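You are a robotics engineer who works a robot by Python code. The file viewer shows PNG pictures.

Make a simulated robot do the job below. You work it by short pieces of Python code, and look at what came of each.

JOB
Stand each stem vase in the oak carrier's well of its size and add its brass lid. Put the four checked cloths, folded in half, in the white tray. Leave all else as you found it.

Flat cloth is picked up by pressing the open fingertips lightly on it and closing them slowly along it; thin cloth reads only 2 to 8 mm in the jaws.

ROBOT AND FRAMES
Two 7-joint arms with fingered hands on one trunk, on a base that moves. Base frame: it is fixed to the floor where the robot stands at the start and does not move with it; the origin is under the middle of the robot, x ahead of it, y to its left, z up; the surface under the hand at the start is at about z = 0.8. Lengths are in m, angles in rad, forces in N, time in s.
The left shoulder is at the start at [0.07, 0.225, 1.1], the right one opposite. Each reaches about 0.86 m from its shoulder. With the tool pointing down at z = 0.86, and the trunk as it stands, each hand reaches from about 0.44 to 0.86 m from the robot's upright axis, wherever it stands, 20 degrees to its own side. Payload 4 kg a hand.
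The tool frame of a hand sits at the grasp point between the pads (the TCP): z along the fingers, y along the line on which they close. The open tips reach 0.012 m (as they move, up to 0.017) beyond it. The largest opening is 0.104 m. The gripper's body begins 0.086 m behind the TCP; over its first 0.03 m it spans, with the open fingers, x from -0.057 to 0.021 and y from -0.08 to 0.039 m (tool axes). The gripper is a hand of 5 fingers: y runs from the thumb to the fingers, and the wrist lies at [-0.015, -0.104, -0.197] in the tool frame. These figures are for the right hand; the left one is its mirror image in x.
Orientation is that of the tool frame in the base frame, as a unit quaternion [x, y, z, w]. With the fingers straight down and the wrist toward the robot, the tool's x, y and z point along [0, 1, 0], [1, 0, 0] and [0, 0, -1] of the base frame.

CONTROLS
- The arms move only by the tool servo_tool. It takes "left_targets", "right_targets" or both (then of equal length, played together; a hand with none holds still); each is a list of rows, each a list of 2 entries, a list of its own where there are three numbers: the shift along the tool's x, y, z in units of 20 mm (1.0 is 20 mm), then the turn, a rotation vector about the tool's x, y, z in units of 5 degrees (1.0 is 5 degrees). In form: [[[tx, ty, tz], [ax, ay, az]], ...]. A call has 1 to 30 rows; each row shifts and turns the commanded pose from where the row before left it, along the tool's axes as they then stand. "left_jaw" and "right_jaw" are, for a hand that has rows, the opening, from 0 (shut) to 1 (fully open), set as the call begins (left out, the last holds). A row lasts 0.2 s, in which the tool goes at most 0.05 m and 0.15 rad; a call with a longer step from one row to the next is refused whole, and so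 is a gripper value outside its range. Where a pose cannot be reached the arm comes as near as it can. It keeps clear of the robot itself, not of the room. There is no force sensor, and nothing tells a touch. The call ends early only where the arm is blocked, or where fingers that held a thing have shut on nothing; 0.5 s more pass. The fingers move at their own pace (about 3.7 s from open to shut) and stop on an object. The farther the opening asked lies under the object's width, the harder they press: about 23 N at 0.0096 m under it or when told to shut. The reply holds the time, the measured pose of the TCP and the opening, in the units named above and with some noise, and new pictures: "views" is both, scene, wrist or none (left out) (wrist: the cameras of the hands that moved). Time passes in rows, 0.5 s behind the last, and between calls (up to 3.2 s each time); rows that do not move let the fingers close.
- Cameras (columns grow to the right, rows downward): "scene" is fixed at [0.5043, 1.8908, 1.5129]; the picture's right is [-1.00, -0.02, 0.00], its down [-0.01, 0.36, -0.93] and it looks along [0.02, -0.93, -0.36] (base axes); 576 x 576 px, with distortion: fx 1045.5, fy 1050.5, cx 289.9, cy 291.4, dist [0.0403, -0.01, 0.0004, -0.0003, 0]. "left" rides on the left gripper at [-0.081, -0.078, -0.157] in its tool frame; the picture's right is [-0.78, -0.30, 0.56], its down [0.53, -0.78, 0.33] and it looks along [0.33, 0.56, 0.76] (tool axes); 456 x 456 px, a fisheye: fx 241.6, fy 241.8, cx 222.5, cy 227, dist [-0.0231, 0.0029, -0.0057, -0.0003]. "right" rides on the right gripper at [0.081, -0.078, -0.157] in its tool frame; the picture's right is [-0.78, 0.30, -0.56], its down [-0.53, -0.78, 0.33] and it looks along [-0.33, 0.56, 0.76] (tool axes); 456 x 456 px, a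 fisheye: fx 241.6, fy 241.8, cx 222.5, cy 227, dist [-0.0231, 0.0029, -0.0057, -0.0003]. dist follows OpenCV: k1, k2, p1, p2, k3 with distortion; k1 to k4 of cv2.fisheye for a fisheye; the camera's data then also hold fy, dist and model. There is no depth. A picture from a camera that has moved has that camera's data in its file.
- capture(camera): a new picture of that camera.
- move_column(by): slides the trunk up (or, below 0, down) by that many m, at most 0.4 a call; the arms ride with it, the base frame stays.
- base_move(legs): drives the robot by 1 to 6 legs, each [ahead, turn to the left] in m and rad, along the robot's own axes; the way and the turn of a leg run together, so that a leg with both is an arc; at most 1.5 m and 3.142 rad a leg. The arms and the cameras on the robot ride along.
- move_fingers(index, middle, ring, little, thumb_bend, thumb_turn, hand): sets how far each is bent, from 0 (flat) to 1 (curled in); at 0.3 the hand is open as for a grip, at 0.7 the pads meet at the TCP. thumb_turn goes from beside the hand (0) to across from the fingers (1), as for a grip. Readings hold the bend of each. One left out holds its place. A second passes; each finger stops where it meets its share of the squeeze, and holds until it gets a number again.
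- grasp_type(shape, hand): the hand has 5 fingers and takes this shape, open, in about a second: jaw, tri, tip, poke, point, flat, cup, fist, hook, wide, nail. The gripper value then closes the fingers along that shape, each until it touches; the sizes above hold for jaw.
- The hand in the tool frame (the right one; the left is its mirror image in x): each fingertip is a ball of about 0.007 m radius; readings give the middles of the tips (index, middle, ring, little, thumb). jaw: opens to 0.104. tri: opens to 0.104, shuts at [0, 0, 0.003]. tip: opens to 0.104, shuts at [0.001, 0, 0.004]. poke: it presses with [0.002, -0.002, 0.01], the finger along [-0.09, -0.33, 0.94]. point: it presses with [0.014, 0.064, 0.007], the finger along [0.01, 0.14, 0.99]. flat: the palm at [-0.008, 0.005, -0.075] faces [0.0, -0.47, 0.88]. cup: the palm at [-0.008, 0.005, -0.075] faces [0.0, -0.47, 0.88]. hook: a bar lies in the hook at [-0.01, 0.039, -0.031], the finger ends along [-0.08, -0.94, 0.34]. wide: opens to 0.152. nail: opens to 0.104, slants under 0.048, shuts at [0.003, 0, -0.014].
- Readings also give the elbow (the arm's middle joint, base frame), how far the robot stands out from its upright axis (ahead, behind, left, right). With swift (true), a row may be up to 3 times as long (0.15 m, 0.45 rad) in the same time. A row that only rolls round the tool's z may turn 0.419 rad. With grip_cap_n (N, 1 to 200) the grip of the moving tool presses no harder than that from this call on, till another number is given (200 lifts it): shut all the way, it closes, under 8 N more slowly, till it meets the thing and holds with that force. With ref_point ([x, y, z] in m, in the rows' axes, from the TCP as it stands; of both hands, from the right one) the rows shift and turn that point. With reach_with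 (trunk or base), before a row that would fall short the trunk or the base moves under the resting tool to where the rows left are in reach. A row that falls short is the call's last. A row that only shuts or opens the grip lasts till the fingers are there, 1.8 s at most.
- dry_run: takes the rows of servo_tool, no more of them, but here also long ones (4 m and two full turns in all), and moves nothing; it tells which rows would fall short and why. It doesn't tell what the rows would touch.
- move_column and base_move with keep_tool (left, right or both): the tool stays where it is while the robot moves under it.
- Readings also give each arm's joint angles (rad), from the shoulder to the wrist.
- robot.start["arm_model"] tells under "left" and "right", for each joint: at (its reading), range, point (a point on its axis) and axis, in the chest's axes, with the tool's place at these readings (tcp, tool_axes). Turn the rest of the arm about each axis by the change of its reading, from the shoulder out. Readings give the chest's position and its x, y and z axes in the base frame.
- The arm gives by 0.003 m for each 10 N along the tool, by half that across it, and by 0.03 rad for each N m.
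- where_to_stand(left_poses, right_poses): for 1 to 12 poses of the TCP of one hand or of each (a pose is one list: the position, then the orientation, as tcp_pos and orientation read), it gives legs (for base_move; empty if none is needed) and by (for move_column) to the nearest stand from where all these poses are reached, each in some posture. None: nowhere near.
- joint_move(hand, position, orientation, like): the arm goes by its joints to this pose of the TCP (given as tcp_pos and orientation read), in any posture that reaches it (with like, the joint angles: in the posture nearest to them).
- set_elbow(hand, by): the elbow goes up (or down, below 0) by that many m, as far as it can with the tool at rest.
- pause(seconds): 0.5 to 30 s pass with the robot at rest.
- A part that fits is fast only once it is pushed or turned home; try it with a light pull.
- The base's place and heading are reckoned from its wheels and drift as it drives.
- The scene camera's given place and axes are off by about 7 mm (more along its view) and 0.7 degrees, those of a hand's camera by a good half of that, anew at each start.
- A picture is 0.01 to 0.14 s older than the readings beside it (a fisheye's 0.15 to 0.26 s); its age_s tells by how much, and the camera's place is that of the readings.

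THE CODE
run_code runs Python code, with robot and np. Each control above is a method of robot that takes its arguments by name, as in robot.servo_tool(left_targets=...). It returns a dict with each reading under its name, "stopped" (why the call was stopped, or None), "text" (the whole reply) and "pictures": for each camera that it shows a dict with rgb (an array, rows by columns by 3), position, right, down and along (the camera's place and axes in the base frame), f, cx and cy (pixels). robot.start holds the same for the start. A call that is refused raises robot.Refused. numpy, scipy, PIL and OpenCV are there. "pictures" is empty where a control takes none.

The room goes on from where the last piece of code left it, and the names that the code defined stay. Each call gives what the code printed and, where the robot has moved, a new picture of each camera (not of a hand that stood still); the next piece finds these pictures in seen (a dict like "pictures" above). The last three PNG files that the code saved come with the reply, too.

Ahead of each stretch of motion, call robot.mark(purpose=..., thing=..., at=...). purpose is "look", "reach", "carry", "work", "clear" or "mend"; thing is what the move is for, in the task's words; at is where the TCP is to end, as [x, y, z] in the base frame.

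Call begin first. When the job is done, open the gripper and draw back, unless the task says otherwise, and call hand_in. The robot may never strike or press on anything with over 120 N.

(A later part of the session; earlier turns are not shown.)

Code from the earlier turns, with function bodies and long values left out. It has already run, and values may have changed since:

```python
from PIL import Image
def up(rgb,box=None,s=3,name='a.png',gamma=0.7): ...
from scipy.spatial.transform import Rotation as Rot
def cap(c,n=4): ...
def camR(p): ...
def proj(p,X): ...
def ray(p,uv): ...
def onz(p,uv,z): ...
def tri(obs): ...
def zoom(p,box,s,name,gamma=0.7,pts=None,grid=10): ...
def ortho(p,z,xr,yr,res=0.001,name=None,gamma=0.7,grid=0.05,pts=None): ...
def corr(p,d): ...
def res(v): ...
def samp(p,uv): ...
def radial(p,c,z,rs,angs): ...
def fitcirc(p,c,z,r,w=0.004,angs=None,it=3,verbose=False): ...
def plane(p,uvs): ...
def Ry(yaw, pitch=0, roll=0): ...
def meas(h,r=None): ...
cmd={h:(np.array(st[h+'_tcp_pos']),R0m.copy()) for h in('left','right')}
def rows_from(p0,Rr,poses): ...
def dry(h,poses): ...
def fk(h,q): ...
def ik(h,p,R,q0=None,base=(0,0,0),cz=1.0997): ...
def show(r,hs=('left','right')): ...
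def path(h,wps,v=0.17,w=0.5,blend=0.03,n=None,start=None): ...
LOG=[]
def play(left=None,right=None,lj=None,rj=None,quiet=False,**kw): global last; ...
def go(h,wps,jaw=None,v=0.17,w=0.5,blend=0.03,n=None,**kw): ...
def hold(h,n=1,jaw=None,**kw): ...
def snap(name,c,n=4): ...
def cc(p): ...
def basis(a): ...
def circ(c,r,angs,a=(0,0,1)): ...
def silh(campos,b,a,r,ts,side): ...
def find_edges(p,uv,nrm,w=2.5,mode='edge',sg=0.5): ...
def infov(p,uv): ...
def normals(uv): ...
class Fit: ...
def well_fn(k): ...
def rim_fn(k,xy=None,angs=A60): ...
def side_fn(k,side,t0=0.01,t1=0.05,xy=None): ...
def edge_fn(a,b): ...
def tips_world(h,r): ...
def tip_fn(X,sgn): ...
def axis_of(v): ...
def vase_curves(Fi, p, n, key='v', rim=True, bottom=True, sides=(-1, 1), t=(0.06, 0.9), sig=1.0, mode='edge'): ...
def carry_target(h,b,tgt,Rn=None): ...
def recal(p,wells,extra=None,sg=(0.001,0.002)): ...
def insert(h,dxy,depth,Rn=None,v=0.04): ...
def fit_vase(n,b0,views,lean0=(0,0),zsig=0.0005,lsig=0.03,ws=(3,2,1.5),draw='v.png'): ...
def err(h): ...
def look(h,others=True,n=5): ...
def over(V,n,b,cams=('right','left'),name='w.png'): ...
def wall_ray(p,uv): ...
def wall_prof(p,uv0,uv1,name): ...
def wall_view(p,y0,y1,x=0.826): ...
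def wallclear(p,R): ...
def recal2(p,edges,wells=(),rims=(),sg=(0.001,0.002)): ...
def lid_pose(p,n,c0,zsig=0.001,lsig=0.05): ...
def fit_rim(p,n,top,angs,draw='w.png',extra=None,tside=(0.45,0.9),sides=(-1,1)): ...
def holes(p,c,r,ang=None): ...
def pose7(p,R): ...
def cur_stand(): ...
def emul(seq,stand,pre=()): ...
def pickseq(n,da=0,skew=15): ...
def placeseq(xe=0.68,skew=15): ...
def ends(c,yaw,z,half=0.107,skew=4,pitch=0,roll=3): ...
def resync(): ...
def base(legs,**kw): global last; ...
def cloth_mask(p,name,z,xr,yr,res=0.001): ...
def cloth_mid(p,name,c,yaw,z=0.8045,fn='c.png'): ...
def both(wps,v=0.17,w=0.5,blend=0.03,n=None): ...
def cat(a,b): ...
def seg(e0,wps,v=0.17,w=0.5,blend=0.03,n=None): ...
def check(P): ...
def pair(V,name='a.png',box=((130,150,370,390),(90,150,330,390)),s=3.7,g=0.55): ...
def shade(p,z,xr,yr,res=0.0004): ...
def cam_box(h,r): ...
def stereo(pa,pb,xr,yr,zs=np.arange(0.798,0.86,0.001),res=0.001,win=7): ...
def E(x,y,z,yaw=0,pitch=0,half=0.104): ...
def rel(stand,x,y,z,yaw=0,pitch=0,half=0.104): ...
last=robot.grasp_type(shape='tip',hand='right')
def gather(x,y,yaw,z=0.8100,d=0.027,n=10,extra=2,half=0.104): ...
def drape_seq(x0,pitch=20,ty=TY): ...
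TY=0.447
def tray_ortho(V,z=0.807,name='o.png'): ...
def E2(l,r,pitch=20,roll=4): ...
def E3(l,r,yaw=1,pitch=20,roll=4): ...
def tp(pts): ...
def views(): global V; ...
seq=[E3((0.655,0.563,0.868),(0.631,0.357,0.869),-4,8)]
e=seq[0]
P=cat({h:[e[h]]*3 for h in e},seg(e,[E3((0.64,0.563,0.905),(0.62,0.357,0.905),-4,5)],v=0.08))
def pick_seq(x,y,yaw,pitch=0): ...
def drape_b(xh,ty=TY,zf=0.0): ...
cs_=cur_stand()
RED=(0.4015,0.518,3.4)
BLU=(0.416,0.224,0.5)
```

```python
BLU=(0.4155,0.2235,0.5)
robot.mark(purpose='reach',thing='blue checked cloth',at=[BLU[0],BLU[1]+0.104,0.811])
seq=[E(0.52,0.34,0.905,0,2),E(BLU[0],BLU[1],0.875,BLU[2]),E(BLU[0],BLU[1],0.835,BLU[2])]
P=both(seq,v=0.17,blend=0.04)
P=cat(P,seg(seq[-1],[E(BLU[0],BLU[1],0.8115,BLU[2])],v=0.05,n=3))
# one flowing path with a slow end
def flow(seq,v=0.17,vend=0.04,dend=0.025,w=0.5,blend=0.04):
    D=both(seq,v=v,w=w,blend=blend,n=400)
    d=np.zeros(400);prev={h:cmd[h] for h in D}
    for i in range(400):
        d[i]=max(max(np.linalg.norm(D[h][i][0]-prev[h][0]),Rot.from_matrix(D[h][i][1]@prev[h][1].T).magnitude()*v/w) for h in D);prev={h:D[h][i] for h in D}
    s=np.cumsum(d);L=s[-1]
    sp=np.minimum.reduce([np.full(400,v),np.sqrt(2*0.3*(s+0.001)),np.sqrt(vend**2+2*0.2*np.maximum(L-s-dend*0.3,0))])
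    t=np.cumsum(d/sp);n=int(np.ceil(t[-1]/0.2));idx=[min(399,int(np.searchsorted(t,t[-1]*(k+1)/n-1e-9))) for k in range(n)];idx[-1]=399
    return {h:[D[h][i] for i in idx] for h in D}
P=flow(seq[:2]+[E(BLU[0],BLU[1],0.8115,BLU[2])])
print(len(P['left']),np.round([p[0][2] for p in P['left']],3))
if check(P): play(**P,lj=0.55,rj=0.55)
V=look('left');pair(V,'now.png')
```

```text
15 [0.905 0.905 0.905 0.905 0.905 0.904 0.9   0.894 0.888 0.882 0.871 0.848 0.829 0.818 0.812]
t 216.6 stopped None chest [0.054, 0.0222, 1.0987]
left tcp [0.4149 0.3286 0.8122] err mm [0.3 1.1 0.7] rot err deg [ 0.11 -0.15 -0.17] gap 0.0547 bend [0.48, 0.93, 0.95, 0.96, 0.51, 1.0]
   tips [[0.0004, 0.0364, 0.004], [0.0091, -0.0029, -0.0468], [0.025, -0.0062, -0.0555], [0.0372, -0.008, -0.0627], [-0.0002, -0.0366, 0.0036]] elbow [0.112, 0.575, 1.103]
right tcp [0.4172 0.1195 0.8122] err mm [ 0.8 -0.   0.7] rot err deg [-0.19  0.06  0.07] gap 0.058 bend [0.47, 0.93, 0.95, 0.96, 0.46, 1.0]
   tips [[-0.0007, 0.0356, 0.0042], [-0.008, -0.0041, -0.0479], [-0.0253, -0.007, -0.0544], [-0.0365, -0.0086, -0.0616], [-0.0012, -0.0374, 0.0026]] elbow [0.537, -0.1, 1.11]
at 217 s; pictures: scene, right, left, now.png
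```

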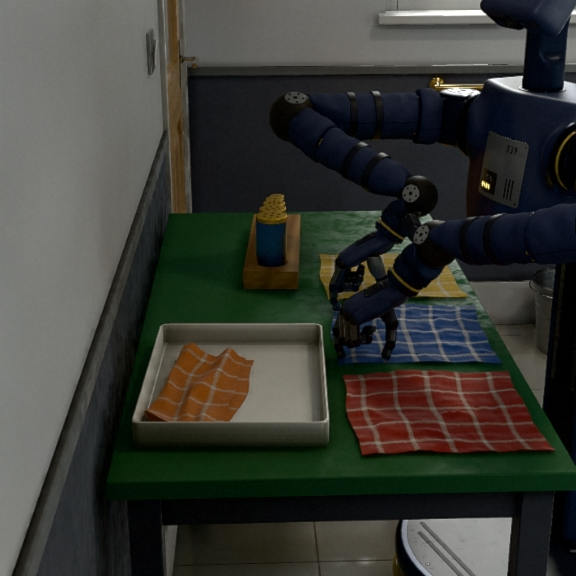

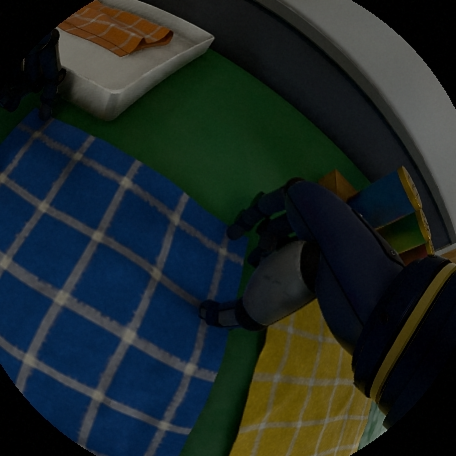

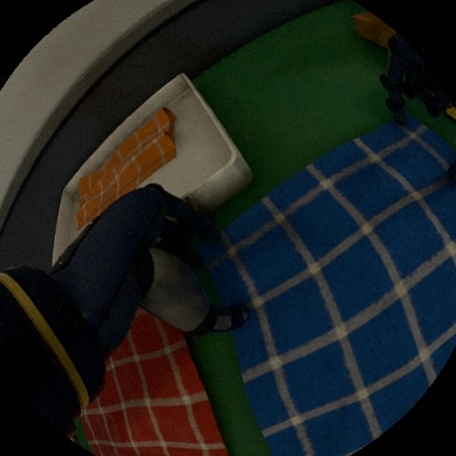

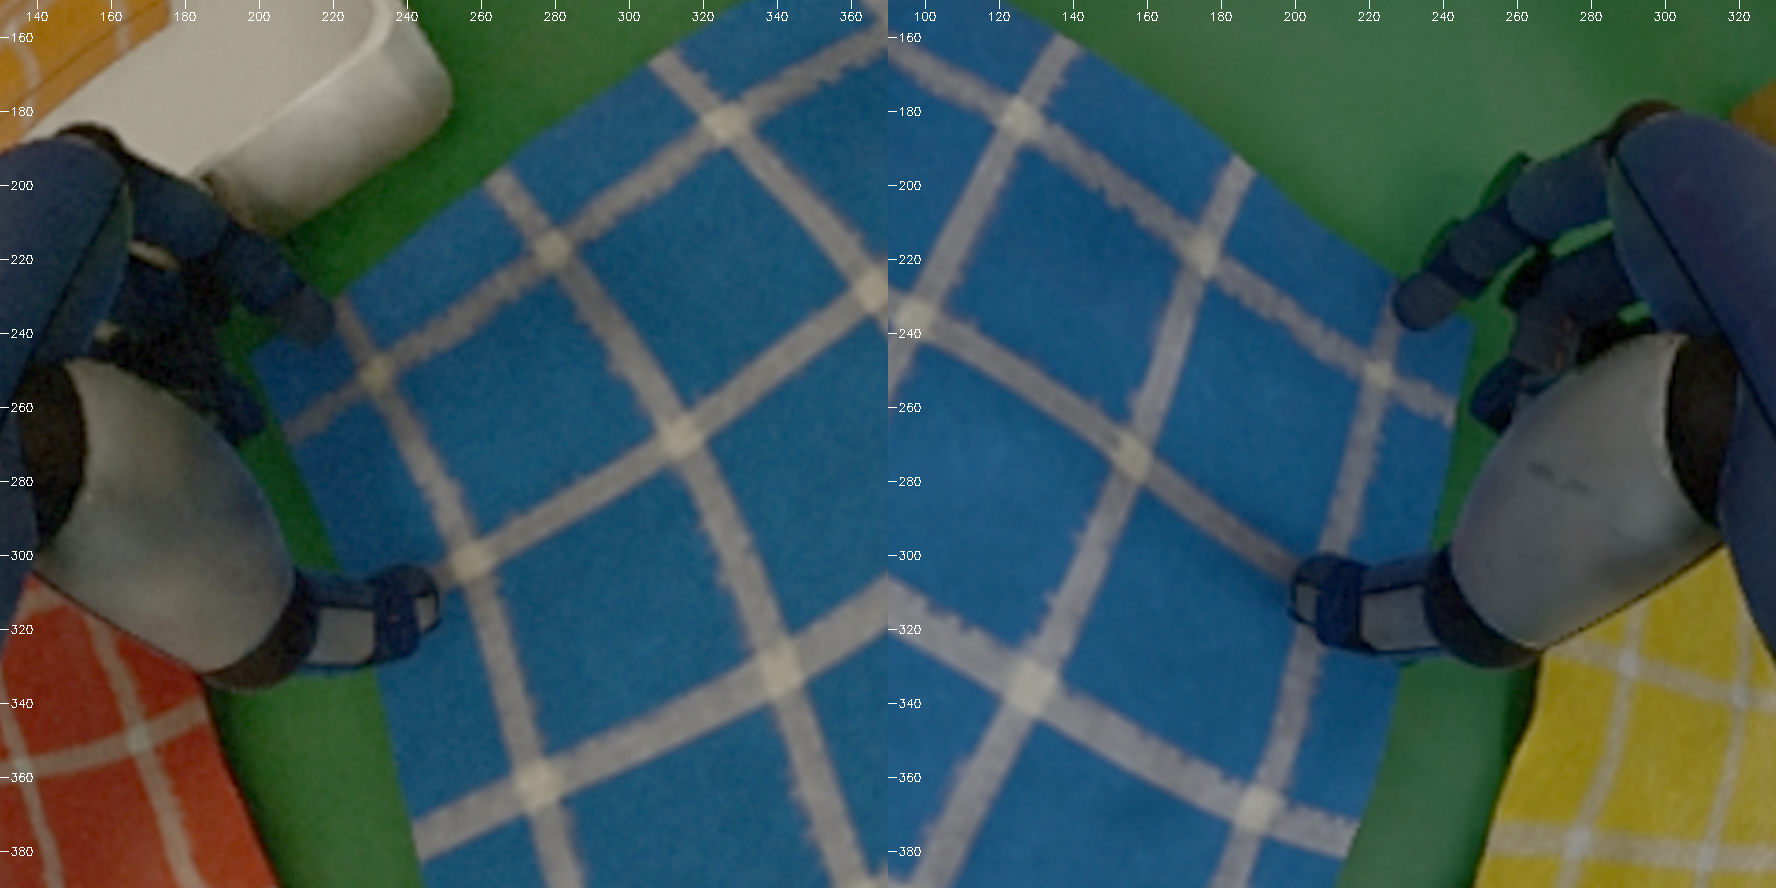

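```python
P=gather(*BLU,z=0.8103,d=0.027,n=10,extra=4)
if check(P):
    play(**P,lj=0,rj=0,grip_cap_n=20)
V=look('left');pair(V,'now.png')
```

```text
t 219.9 stopped None chest [0.0528, 0.0221, 1.0986]
left tcp [0.3874 0.3278 0.8132] err mm [-0.2  0.5  2.9] rot err deg [ 0.11 -0.15 -0.17] gap 0.0263 bend [0.5, 0.93, 0.95, 0.96, 0.71, 1.0]
   tips [[0.0001, 0.0334, 0.0044], [0.0091, -0.0029, -0.0468], [0.025, -0.0062, -0.0555], [0.0372, -0.008, -0.0627], [0.0001, -0.0091, 0.0038]] elbow [0.09, 0.581, 1.1]
right tcp [0.389  0.1196 0.8124] err mm [-0.4  0.3  2.1] rot err deg [ 0.05 -0.02  0.07] gap 0.0382 bend [0.42, 0.93, 0.95, 0.96, 0.7, 1.0]
   tips [[0.0005, 0.0424, 0.0036], [-0.008, -0.0041, -0.0479], [-0.0253, -0.007, -0.0544], [-0.0365, -0.0086, -0.0616], [-0.0007, -0.0098, 0.0034]] elbow [0.532, -0.077, 1.098]
at 220 s; pictures: scene, right, left, now.png
```

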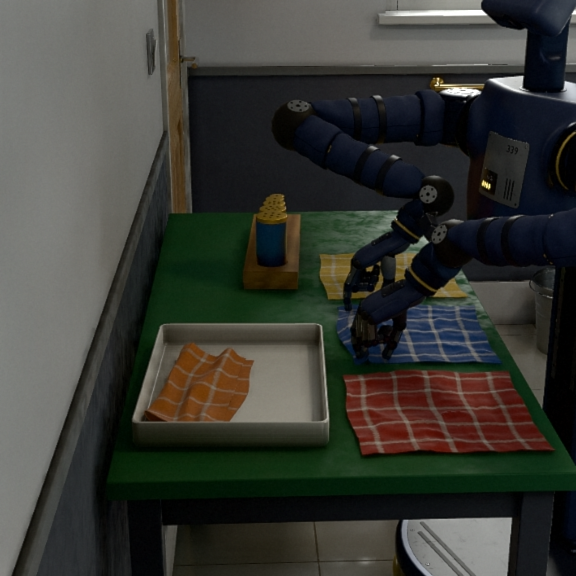

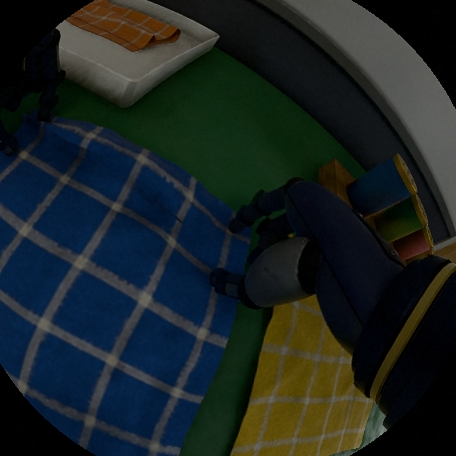

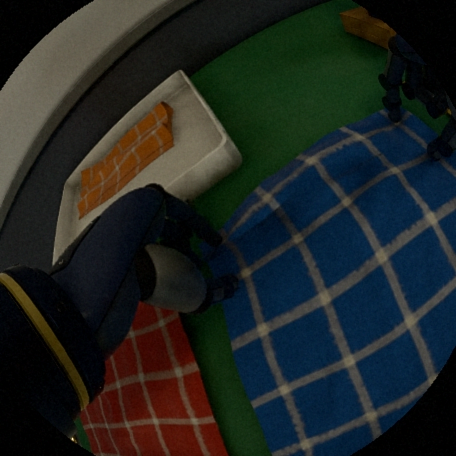

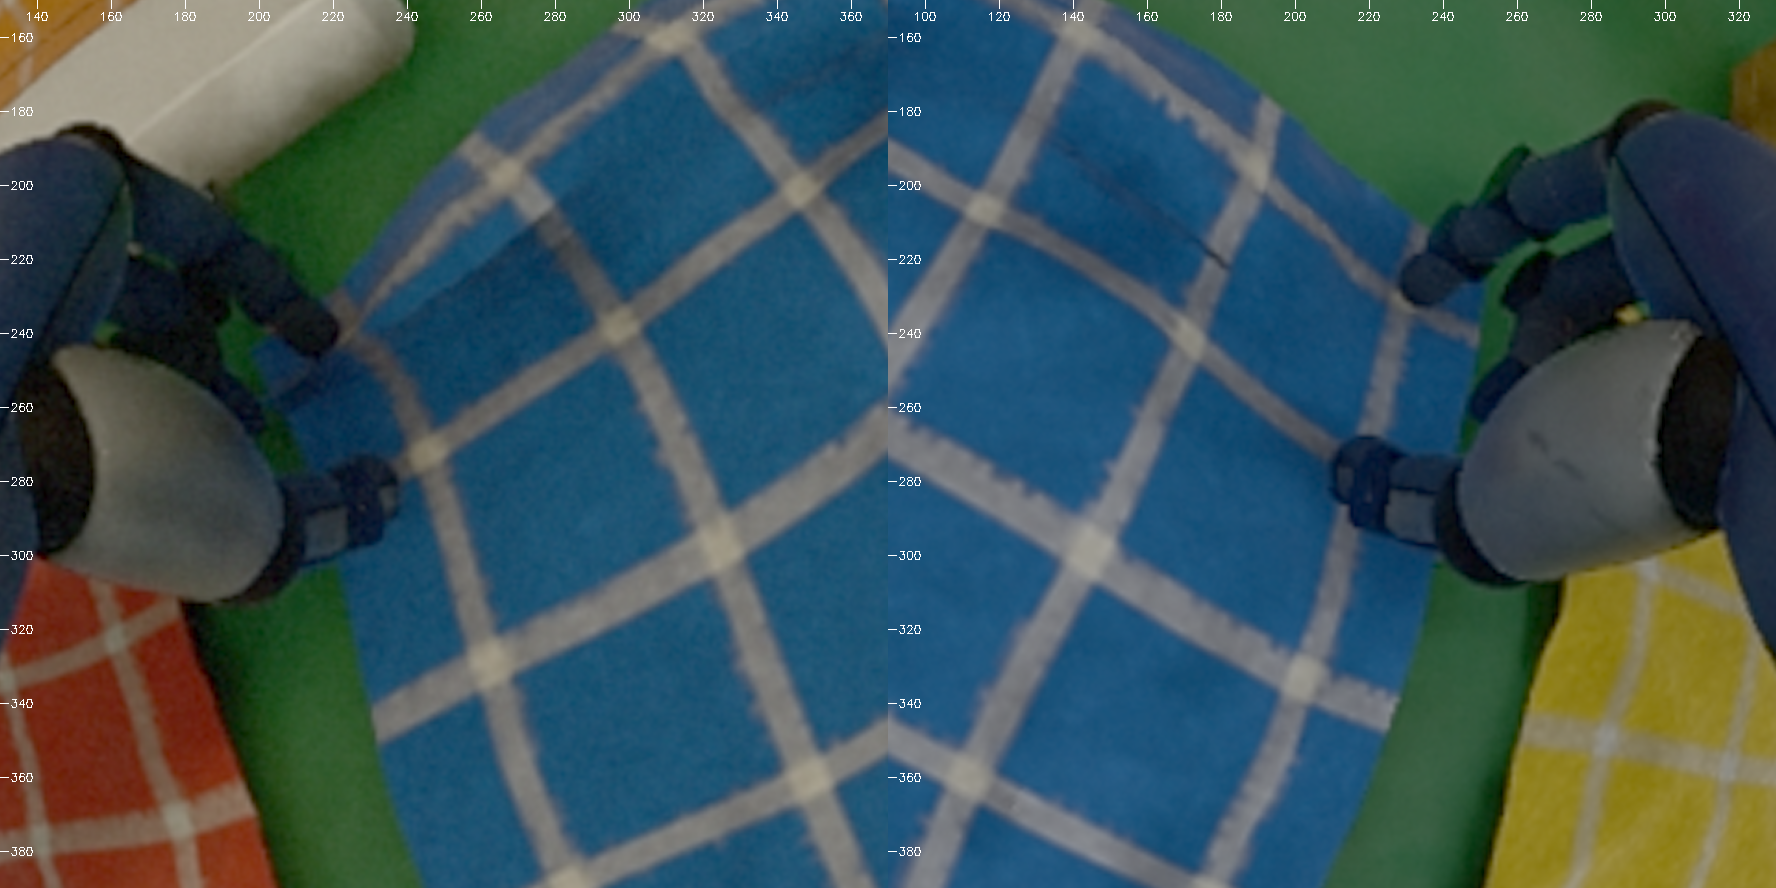

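```python
xe,ye=BLU[0]-0.027,BLU[1]
e=E(xe-0.002,ye,0.8112,BLU[2]);P={h:[e[h]]*8 for h in e}
play(**P,lj=0,rj=0,grip_cap_n=200)
V=look('left');pair(V,'now.png')
```

```text
t 222.0 stopped None chest [0.0541, 0.0224, 1.0985]
left tcp [0.3858 0.3299 0.8121] err mm [0.2 2.4 0.9] rot err deg [ 0.19 -0.06  0.07] gap 0.0127 bend [0.59, 1.0, 1.0, 1.0, 0.7, 1.0]
   tips [[-0.0029, 0.0209, 0.004], [0.0094, -0.0016, -0.0579], [0.0253, -0.0037, -0.0659], [0.0379, -0.005, -0.0709], [-0.0035, 0.0076, 0.0]] elbow [0.087, 0.581, 1.099]
right tcp [0.3896 0.1197 0.8121] err mm [2.2 0.2 0.9] rot err deg [-0.03 -0.42  0.05] gap 0.0 bend [0.65, 0.94, 0.97, 0.98, 0.7, 1.0]
   tips [[0.0019, 0.014, 0.004], [-0.0094, -0.0024, -0.0494], [-0.0253, -0.0073, -0.0577], [-0.0355, -0.0075, -0.0639], [0.0006, 0.0047, 0.0007]] elbow [0.532, -0.075, 1.098]
at 222 s; pictures: scene, right, left, now.png
```

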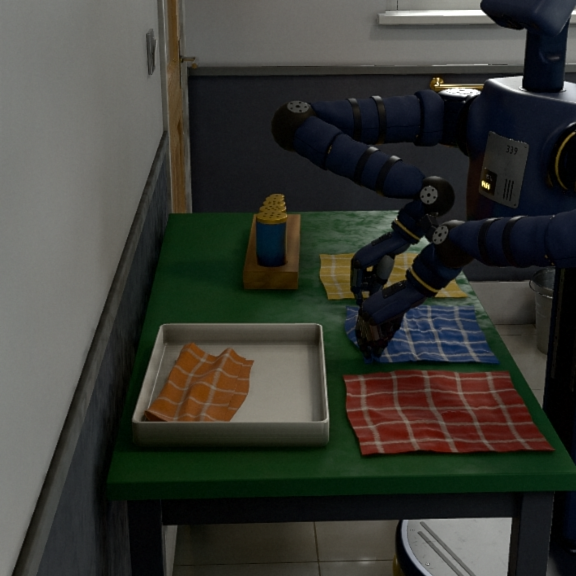

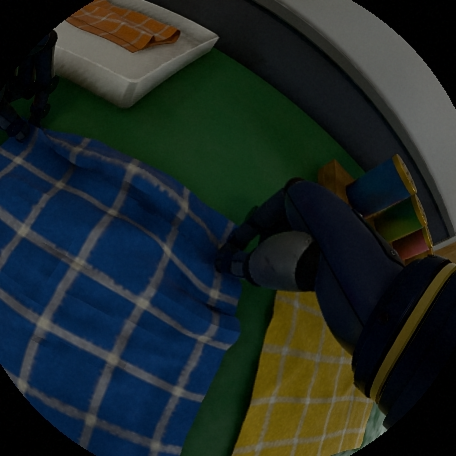

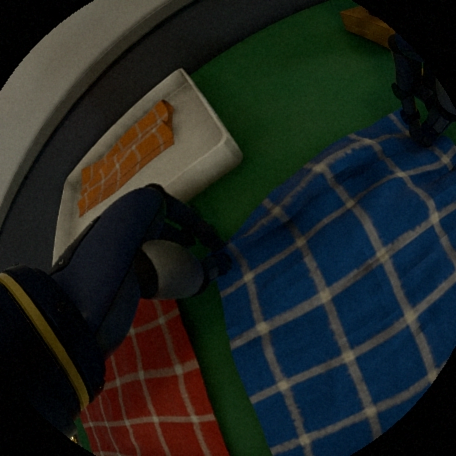

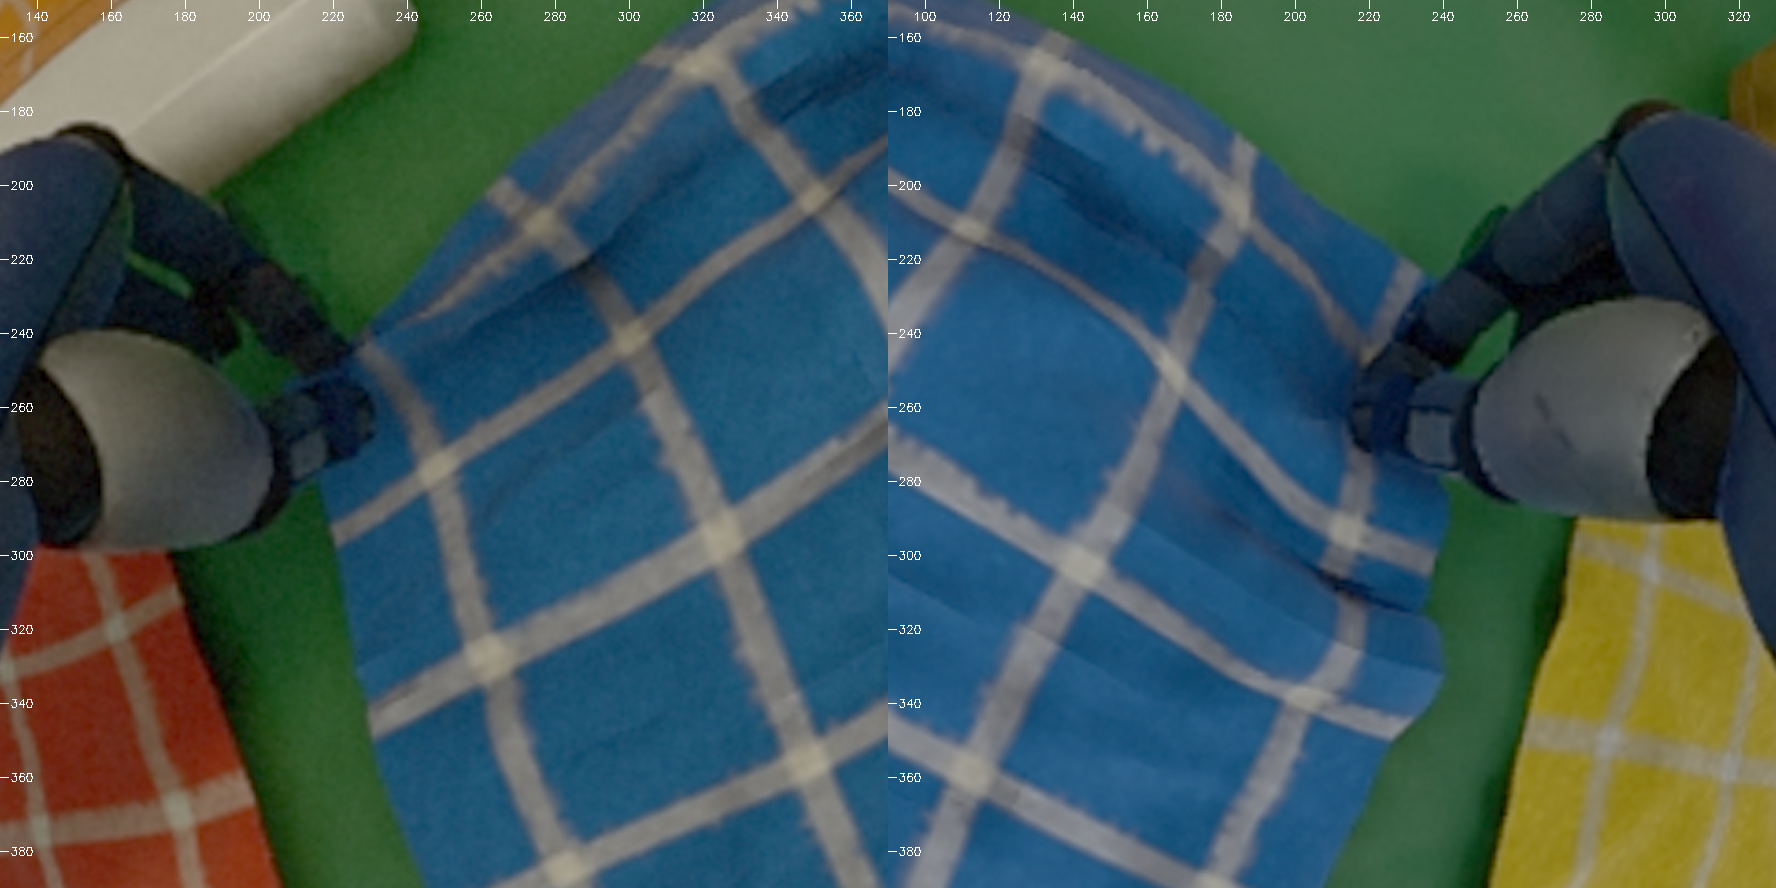

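```python
a=ortho(cc(V['left']),0.804,(0.28,0.48),(0.06,0.38),0.00035,None,0.5,grid=0.02)
b=ortho(cc(V['right']),0.804,(0.28,0.48),(0.06,0.38),0.00035,None,0.5,grid=0.02)
Image.fromarray(np.hstack([a,b])).save('o.png')
zoom(V['scene'],(320,260,440,380),8,'sc.png',0.5,grid=20);
for L in LOG[-14:]:
    print(L['clock'],[ (h,np.round(L[h+'_fingertips'][0],4),np.round(L[h+'_fingertips'][4],4)) for h in('left','right')])
```

```text
175.6 [('left', array([0.    , 0.0365, 0.0039]), array([ 0.001 , -0.0117,  0.0032])), ('right', array([0.0004, 0.0268, 0.0036]), array([ 0.0001, -0.0118,  0.0024]))]
177.5 [('left', array([-0.0018,  0.0206,  0.0024]), array([-0.0033,  0.0068, -0.0013])), ('right', array([0.002 , 0.0137, 0.003 ]), array([ 0.001 , -0.0014,  0.0014]))]
179.2 [('left', array([-0.0024,  0.0222,  0.0038]), array([-0.003 ,  0.0083, -0.0019])), ('right', array([0.002 , 0.0137, 0.003 ]), array([0.0011, 0.0001, 0.0009]))]
183.3 [('left', array([-0.0024,  0.0222,  0.0038]), array([-0.003 ,  0.0083, -0.0019])), ('right', array([0.002 , 0.0137, 0.003 ]), array([ 0.0009,  0.0003, -0.0004]))]
196.7 [('left', array([-0.0024,  0.0222,  0.0038]), array([-0.003 ,  0.0083, -0.0019])), ('right', array([0.002 , 0.0137, 0.003 ]), array([ 0.0009,  0.0003, -0.0004]))]
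199.8 [('left', array([-0.0024,  0.0222,  0.0038]), array([-0.003 ,  0.0083, -0.0019])), ('right', array([0.002 , 0.0137, 0.003 ]), array([ 0.0009,  0.0003, -0.0004]))]
203.1 [('left', array([-0.0024,  0.0222,  0.0038]), array([-0.003 ,  0.0083, -0.0019])), ('right', array([0.002 , 0.0137, 0.003 ]), array([ 0.0009,  0.0003, -0.0004]))]
205.3 [('left', array([-0.0024,  0.0222,  0.0038]), array([-0.003 ,  0.0083, -0.0019])), ('right', array([0.002 , 0.0137, 0.003 ]), array([ 0.0009,  0.0003, -0.0004]))]
209.0 [('left', array([-0.0024,  0.0222,  0.0038]), array([-0.003 ,  0.0083, -0.0019])), ('right', array([0.002 , 0.0137, 0.003 ]), array([ 0.0009,  0.0003, -0.0004]))]
210.2 [('left', array([-0.0024,  0.0222,  0.0038]), array([-0.003 ,  0.0083, -0.0019])), ('right', array([0.002 , 0.0137, 0.003 ]), array([ 0.0009,  0.0003, -0.0004]))]
213.1 [('left', array([0.0004, 0.0364, 0.004 ]), array([-0.0002, -0.0366,  0.0036])), ('right', array([-0.0007,  0.0356,  0.0042]), array([ 0.0002, -0.0372,  0.0031]))]
216.6 [('left', array([0.0004, 0.0364, 0.004 ]), array([-0.0002, -0.0366,  0.0036])), ('right', array([-0.0007,  0.0356,  0.0042]), array([-0.0012, -0.0374,  0.0026]))]
219.9 [('left', array([0.0001, 0.0334, 0.0044]), array([ 0.0001, -0.0091,  0.0038])), ('right', array([0.0005, 0.0424, 0.0036]), array([-0.0007, -0.0098,  0.0034]))]
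222.0 [('left', array([-0.0029,  0.0209,  0.004 ]), array([-0.0035,  0.0076,  0.    ])), ('right', array([0.0019, 0.014 , 0.004 ]), array([0.0006, 0.0047, 0.0007]))]
at 222 s; pictures: o.png, sc.png
```

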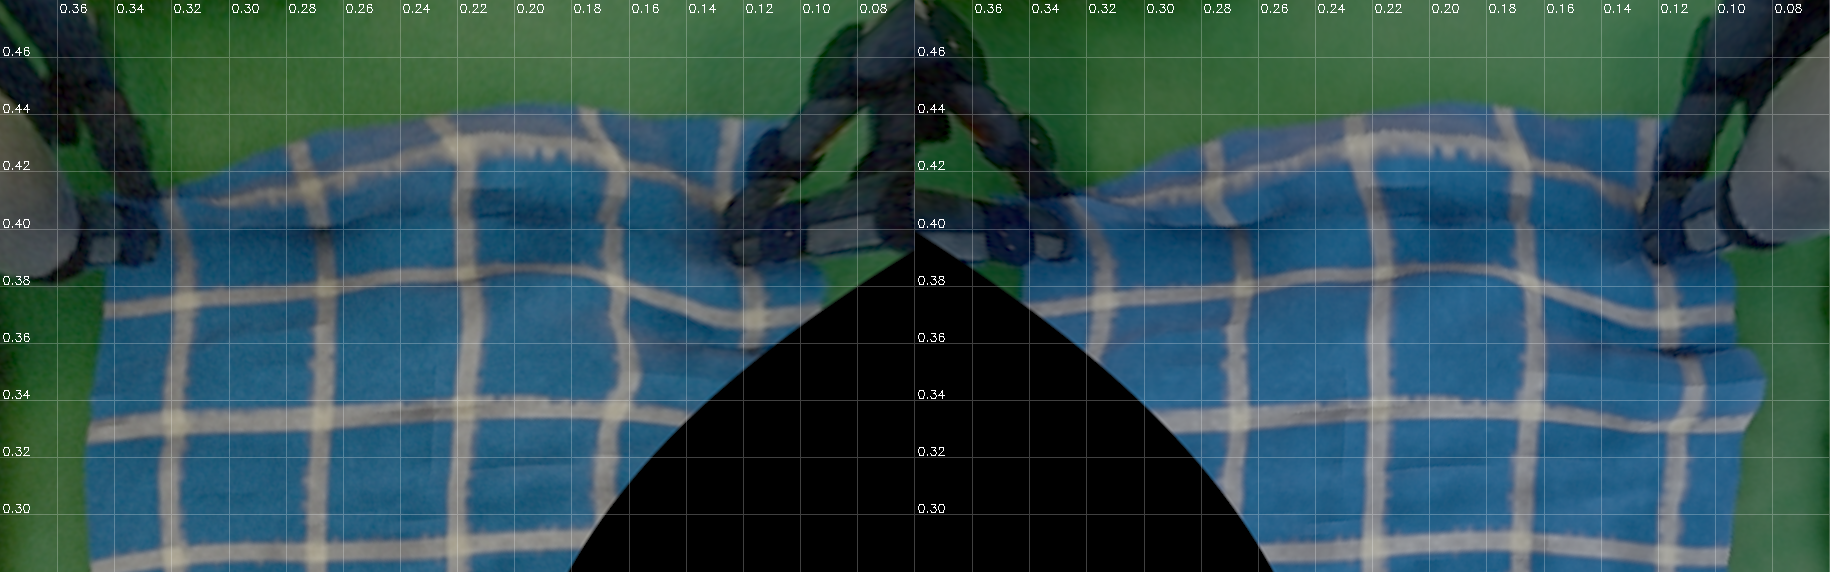

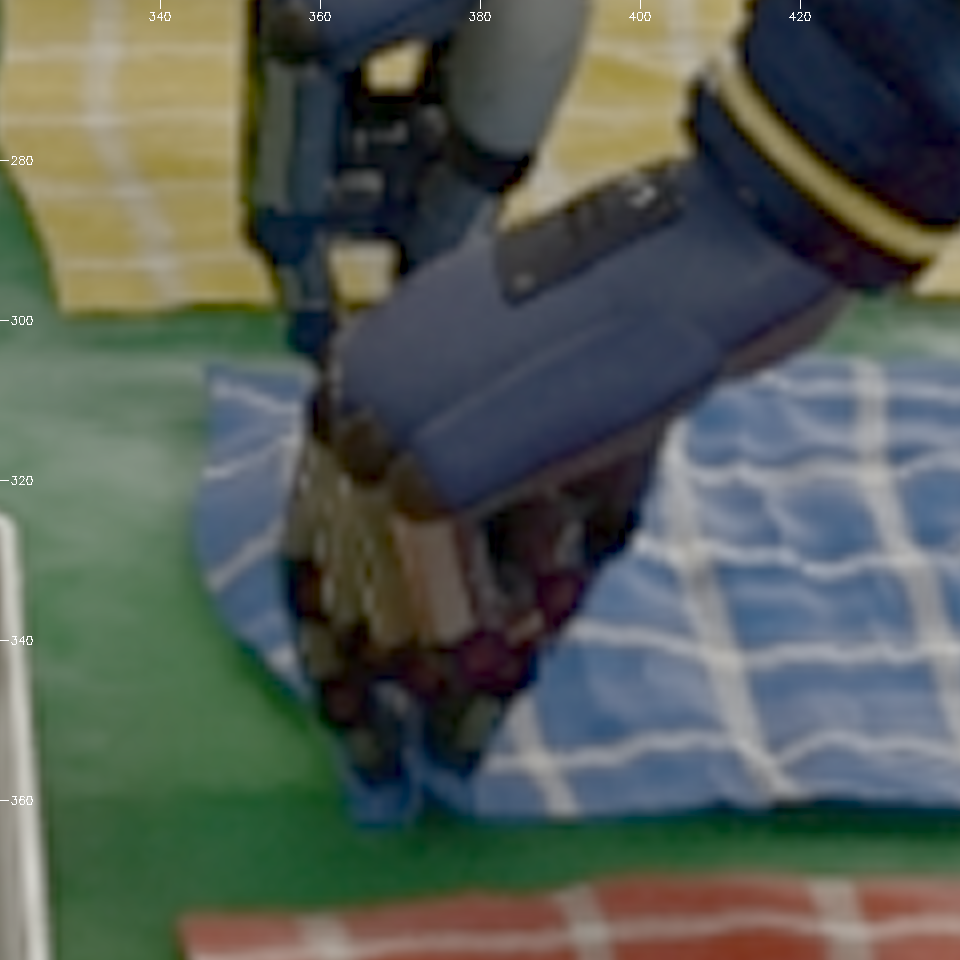

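```python
robot.mark(purpose='mend',thing='blue checked cloth',at=[0.396,0.121,0.811])
Rr=Ry(0.5,1.2,4)
ps=path('right',[((0.390,0.120,0.819),Rr)],n=2)
ps+=path('right',[((0.3955,0.121,0.819),Rr)],n=7,start=ps[-1])
ps+=path('right',[((0.3955,0.121,0.8108),Rr)],n=3,start=ps[-1])
play(right=ps,rj=0.53)
V=look('left');pair(V,'now.png')
```

```text
t 224.7 stopped None chest [0.0536, 0.0225, 1.0996]
right tcp [0.396  0.1213 0.8134] err mm [0.5 0.3 2.6] rot err deg [0.13 0.13 0.03] gap 0.055 bend [0.48, 0.93, 0.95, 0.96, 0.49, 1.0]
   tips [[-0.0004, 0.0327, 0.0043], [-0.0088, -0.0037, -0.0468], [-0.0251, -0.0066, -0.0547], [-0.036, -0.0091, -0.0624], [-0.0009, -0.0355, 0.0034]] elbow [0.532, -0.076, 1.103]
at 225 s; pictures: scene, right, now.png
```

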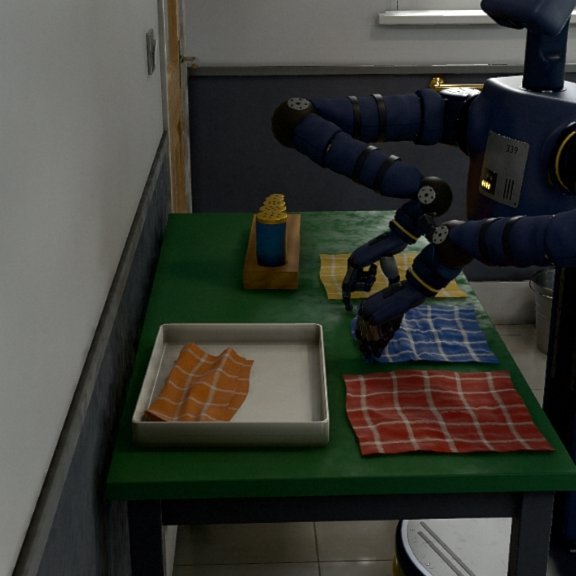

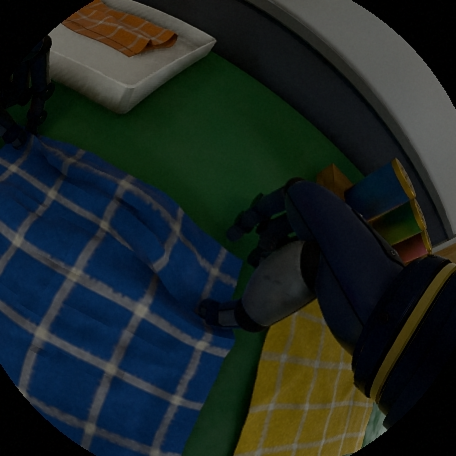

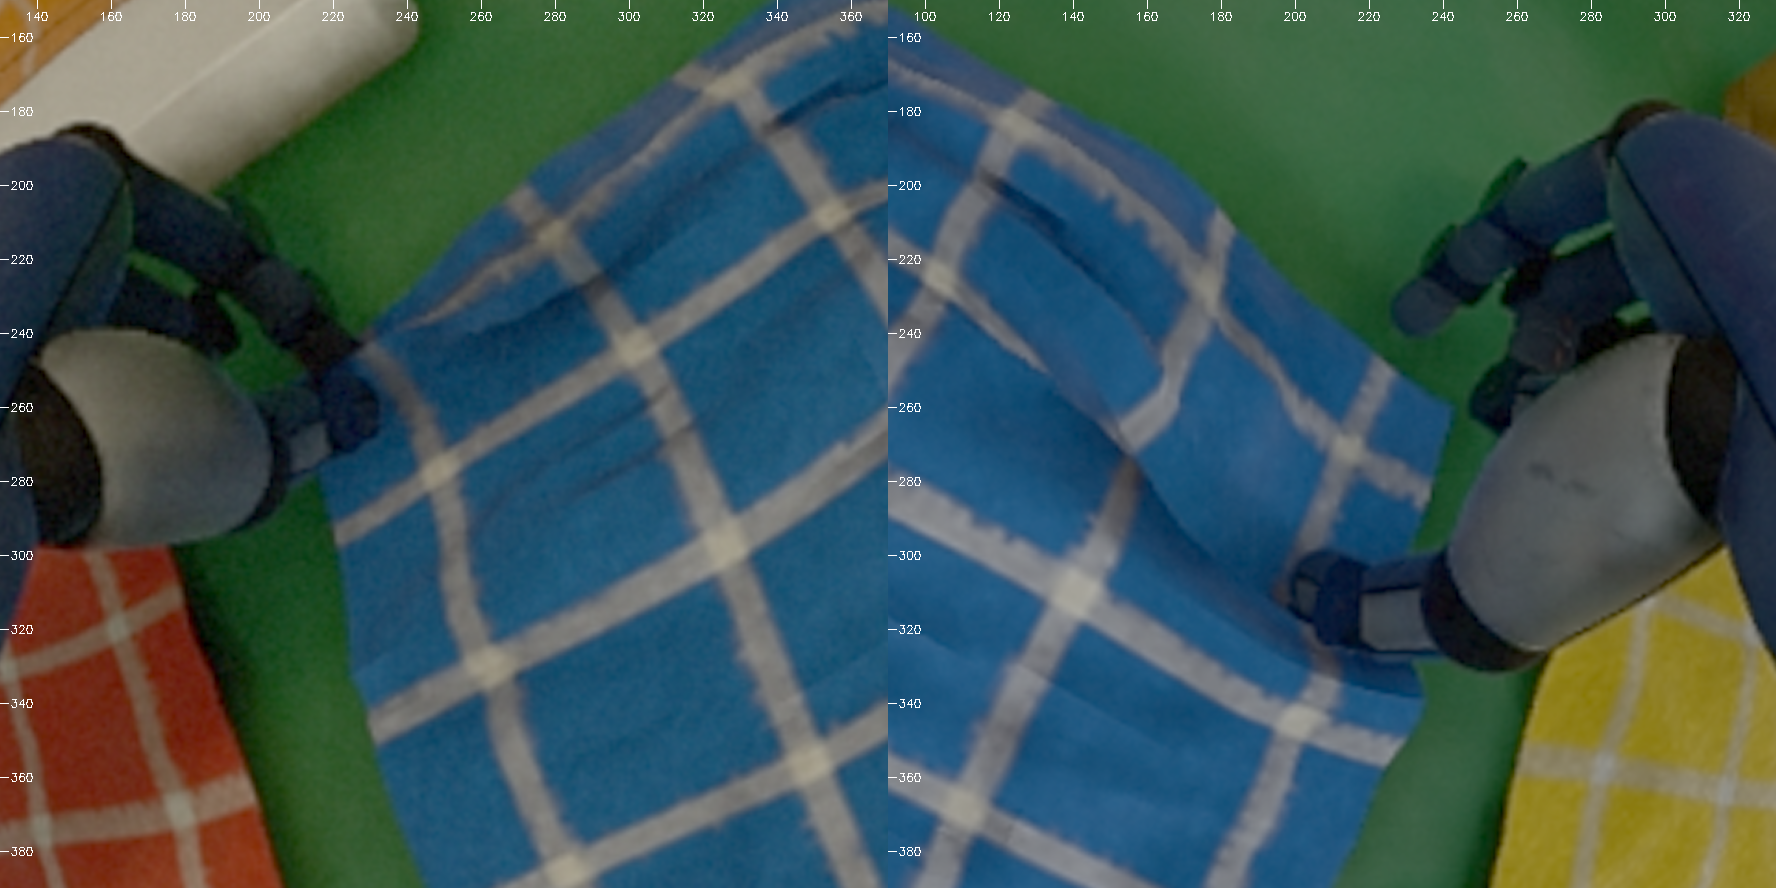

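```python
a=ortho(cc(V['right']),0.804,(0.28,0.48),(0.06,0.38),0.00035,'o.png',0.5,grid=0.02)
def by_tip(tipw,R,tt): return (np.array(tipw,float)-R@np.array(tt),R)
it=last['right_fingertips'][0];Rm=Ry(0.5,-10,4)
wp=[((0.392,0.121,0.826),Ry(0.5,-2,4)),by_tip((0.392,0.122,0.819),Rm,it),by_tip((0.392,0.122,0.8067),Rm,it)]
ps=path('right',wp,v=0.07,w=0.4,blend=0.01)
ps+=path('right',[by_tip((0.437,0.122,0.8067),Rm,it)],v=0.025,start=ps[-1])
print(len(ps),check({'right':ps}))
```

```text
18 True
at 225 s; pictures: scene, o.png
```

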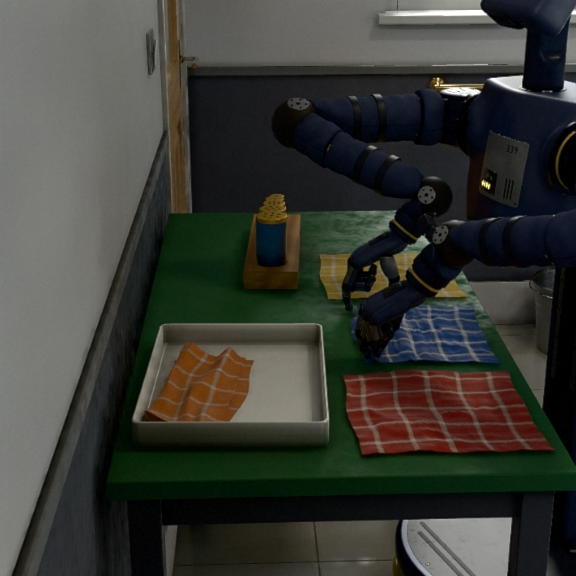

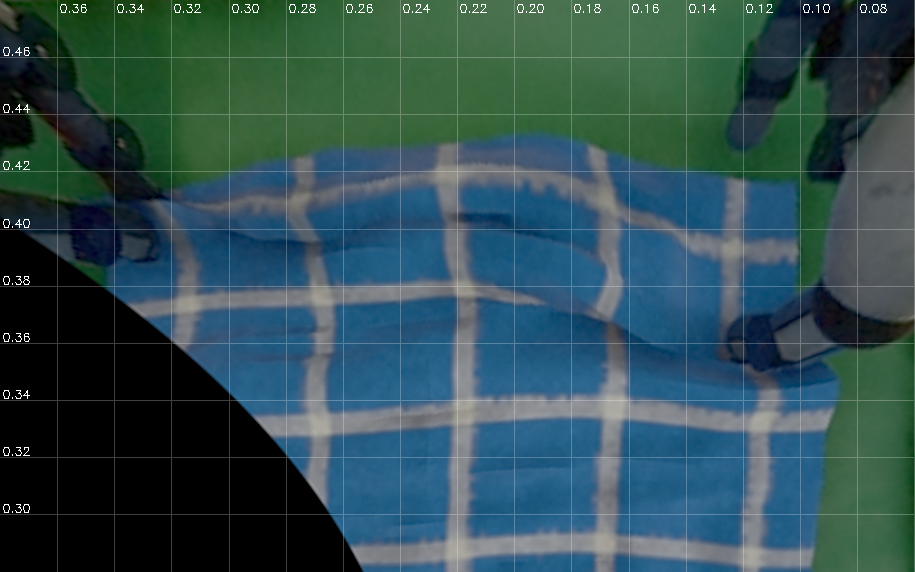

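```python
wp=[((0.394,0.121,0.826),Ry(0.5,-2,4)),by_tip((0.396,0.122,0.819),Rm,it),by_tip((0.396,0.122,0.8067),Rm,it)]
ps=path('right',wp,v=0.07,w=0.4,blend=0.01)
ps+=path('right',[by_tip((0.439,0.122,0.8067),Rm,it)],v=0.025,start=ps[-1])
play(right=ps)
V=look('left');pair(V,'now.png')
a=ortho(cc(V['right']),0.804,(0.28,0.48),(0.06,0.38),0.00035,'o.png',0.5,grid=0.02)
```

```text
t 228.8 stopped None chest [0.0533, 0.0226, 1.0988]
right tcp [0.4068 0.1223 0.8181] err mm [-0.7  0.5  1.5] rot err deg [ 0.03 -0.19  0.  ] gap 0.0554 bend [0.47, 0.93, 0.95, 0.96, 0.5, 1.0]
   tips [[-0.0001, 0.0363, 0.0039], [-0.0088, -0.0037, -0.0468], [-0.0251, -0.0066, -0.0547], [-0.036, -0.0091, -0.0624], [-0.0002, -0.0351, 0.0028]] elbow [0.54, -0.13, 1.106]
at 229 s; pictures: scene, right, now.png, o.png
```

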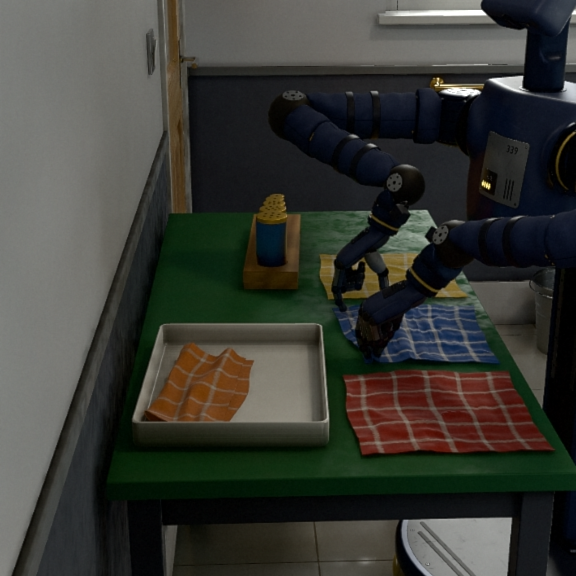

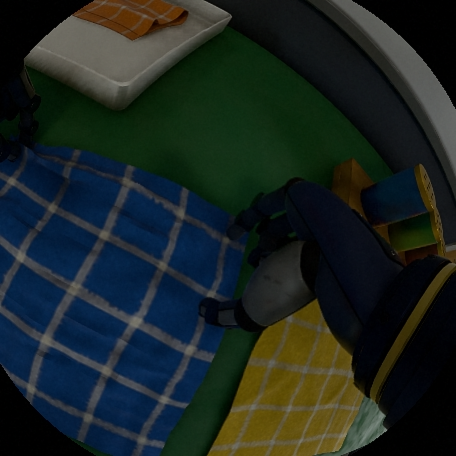

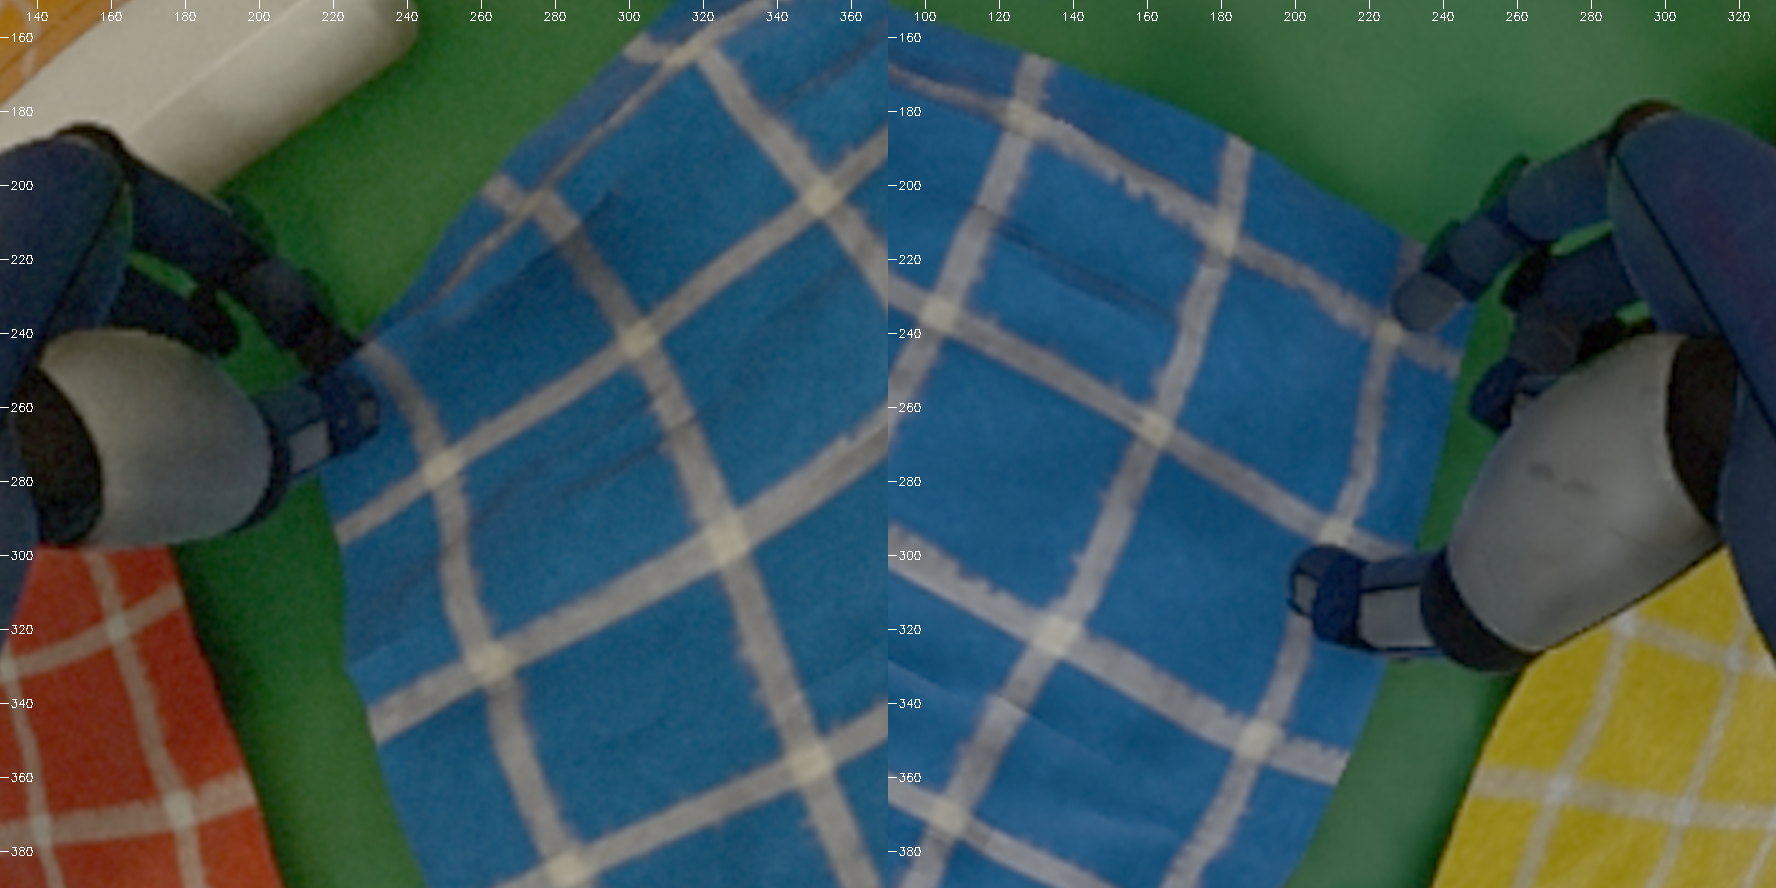

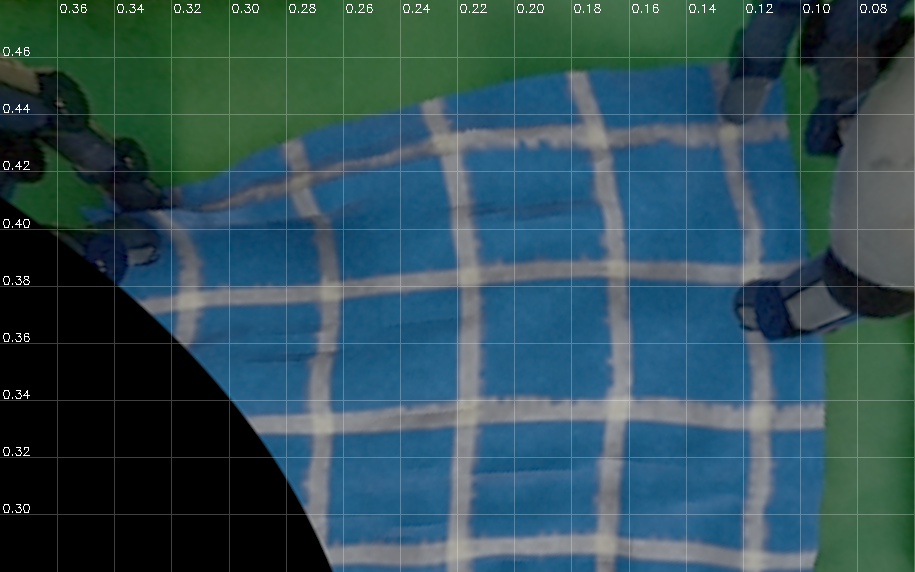

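```python
it=last['right_fingertips'][0];Rr=Ry(0.5,0.9,4)
tipx=0.442
p0=by_tip((tipx,0.122,0.8066),Rr,(0,0.0363,0.004))[0];print(p0)
ps=path('right',[(p0,Rr)],n=4)
play(right=ps)
ps=[(p0+[-0.028*(i/10),0,0],Rr) for i in range(1,11)]
ps+=[(ps[-1][0]+[0,0,0.0005],Rr)]*4
play(right=ps,rj=0)
V=look('left');pair(V,'now.png')
```

```text
[0.4056 0.1214 0.81  ]
t 230.1 stopped None chest [0.0535, 0.0225, 1.0991]
right tcp [0.406  0.1218 0.8121] err mm [0.4 0.4 2.1] rot err deg [0.21 0.23 0.05] gap 0.0563 bend [0.48, 0.93, 0.95, 0.97, 0.49, 1.0]
   tips [[0.0003, 0.0346, 0.0044], [-0.0092, -0.0046, -0.0482], [-0.0247, -0.0067, -0.0557], [-0.036, -0.0069, -0.0631], [0.0012, -0.0348, 0.0033]] elbow [0.535, -0.089, 1.102]
t 233.2 stopped None chest [0.0539, 0.0226, 1.0991]
right tcp [0.3785 0.1216 0.811 ] err mm [0.9 0.2 0.5] rot err deg [0.05 0.07 0.04] gap 0.0073 bend [0.7, 1.0, 1.0, 1.0, 0.68, 1.0]
   tips [[0.0025, 0.0072, 0.0032], [-0.0076, -0.0032, -0.0583], [-0.0254, -0.0043, -0.0651], [-0.0371, -0.0061, -0.0703], [0.0005, -0.007, 0.0013]] elbow [0.529, -0.063, 1.088]
at 233 s; pictures: scene, right, now.png
```

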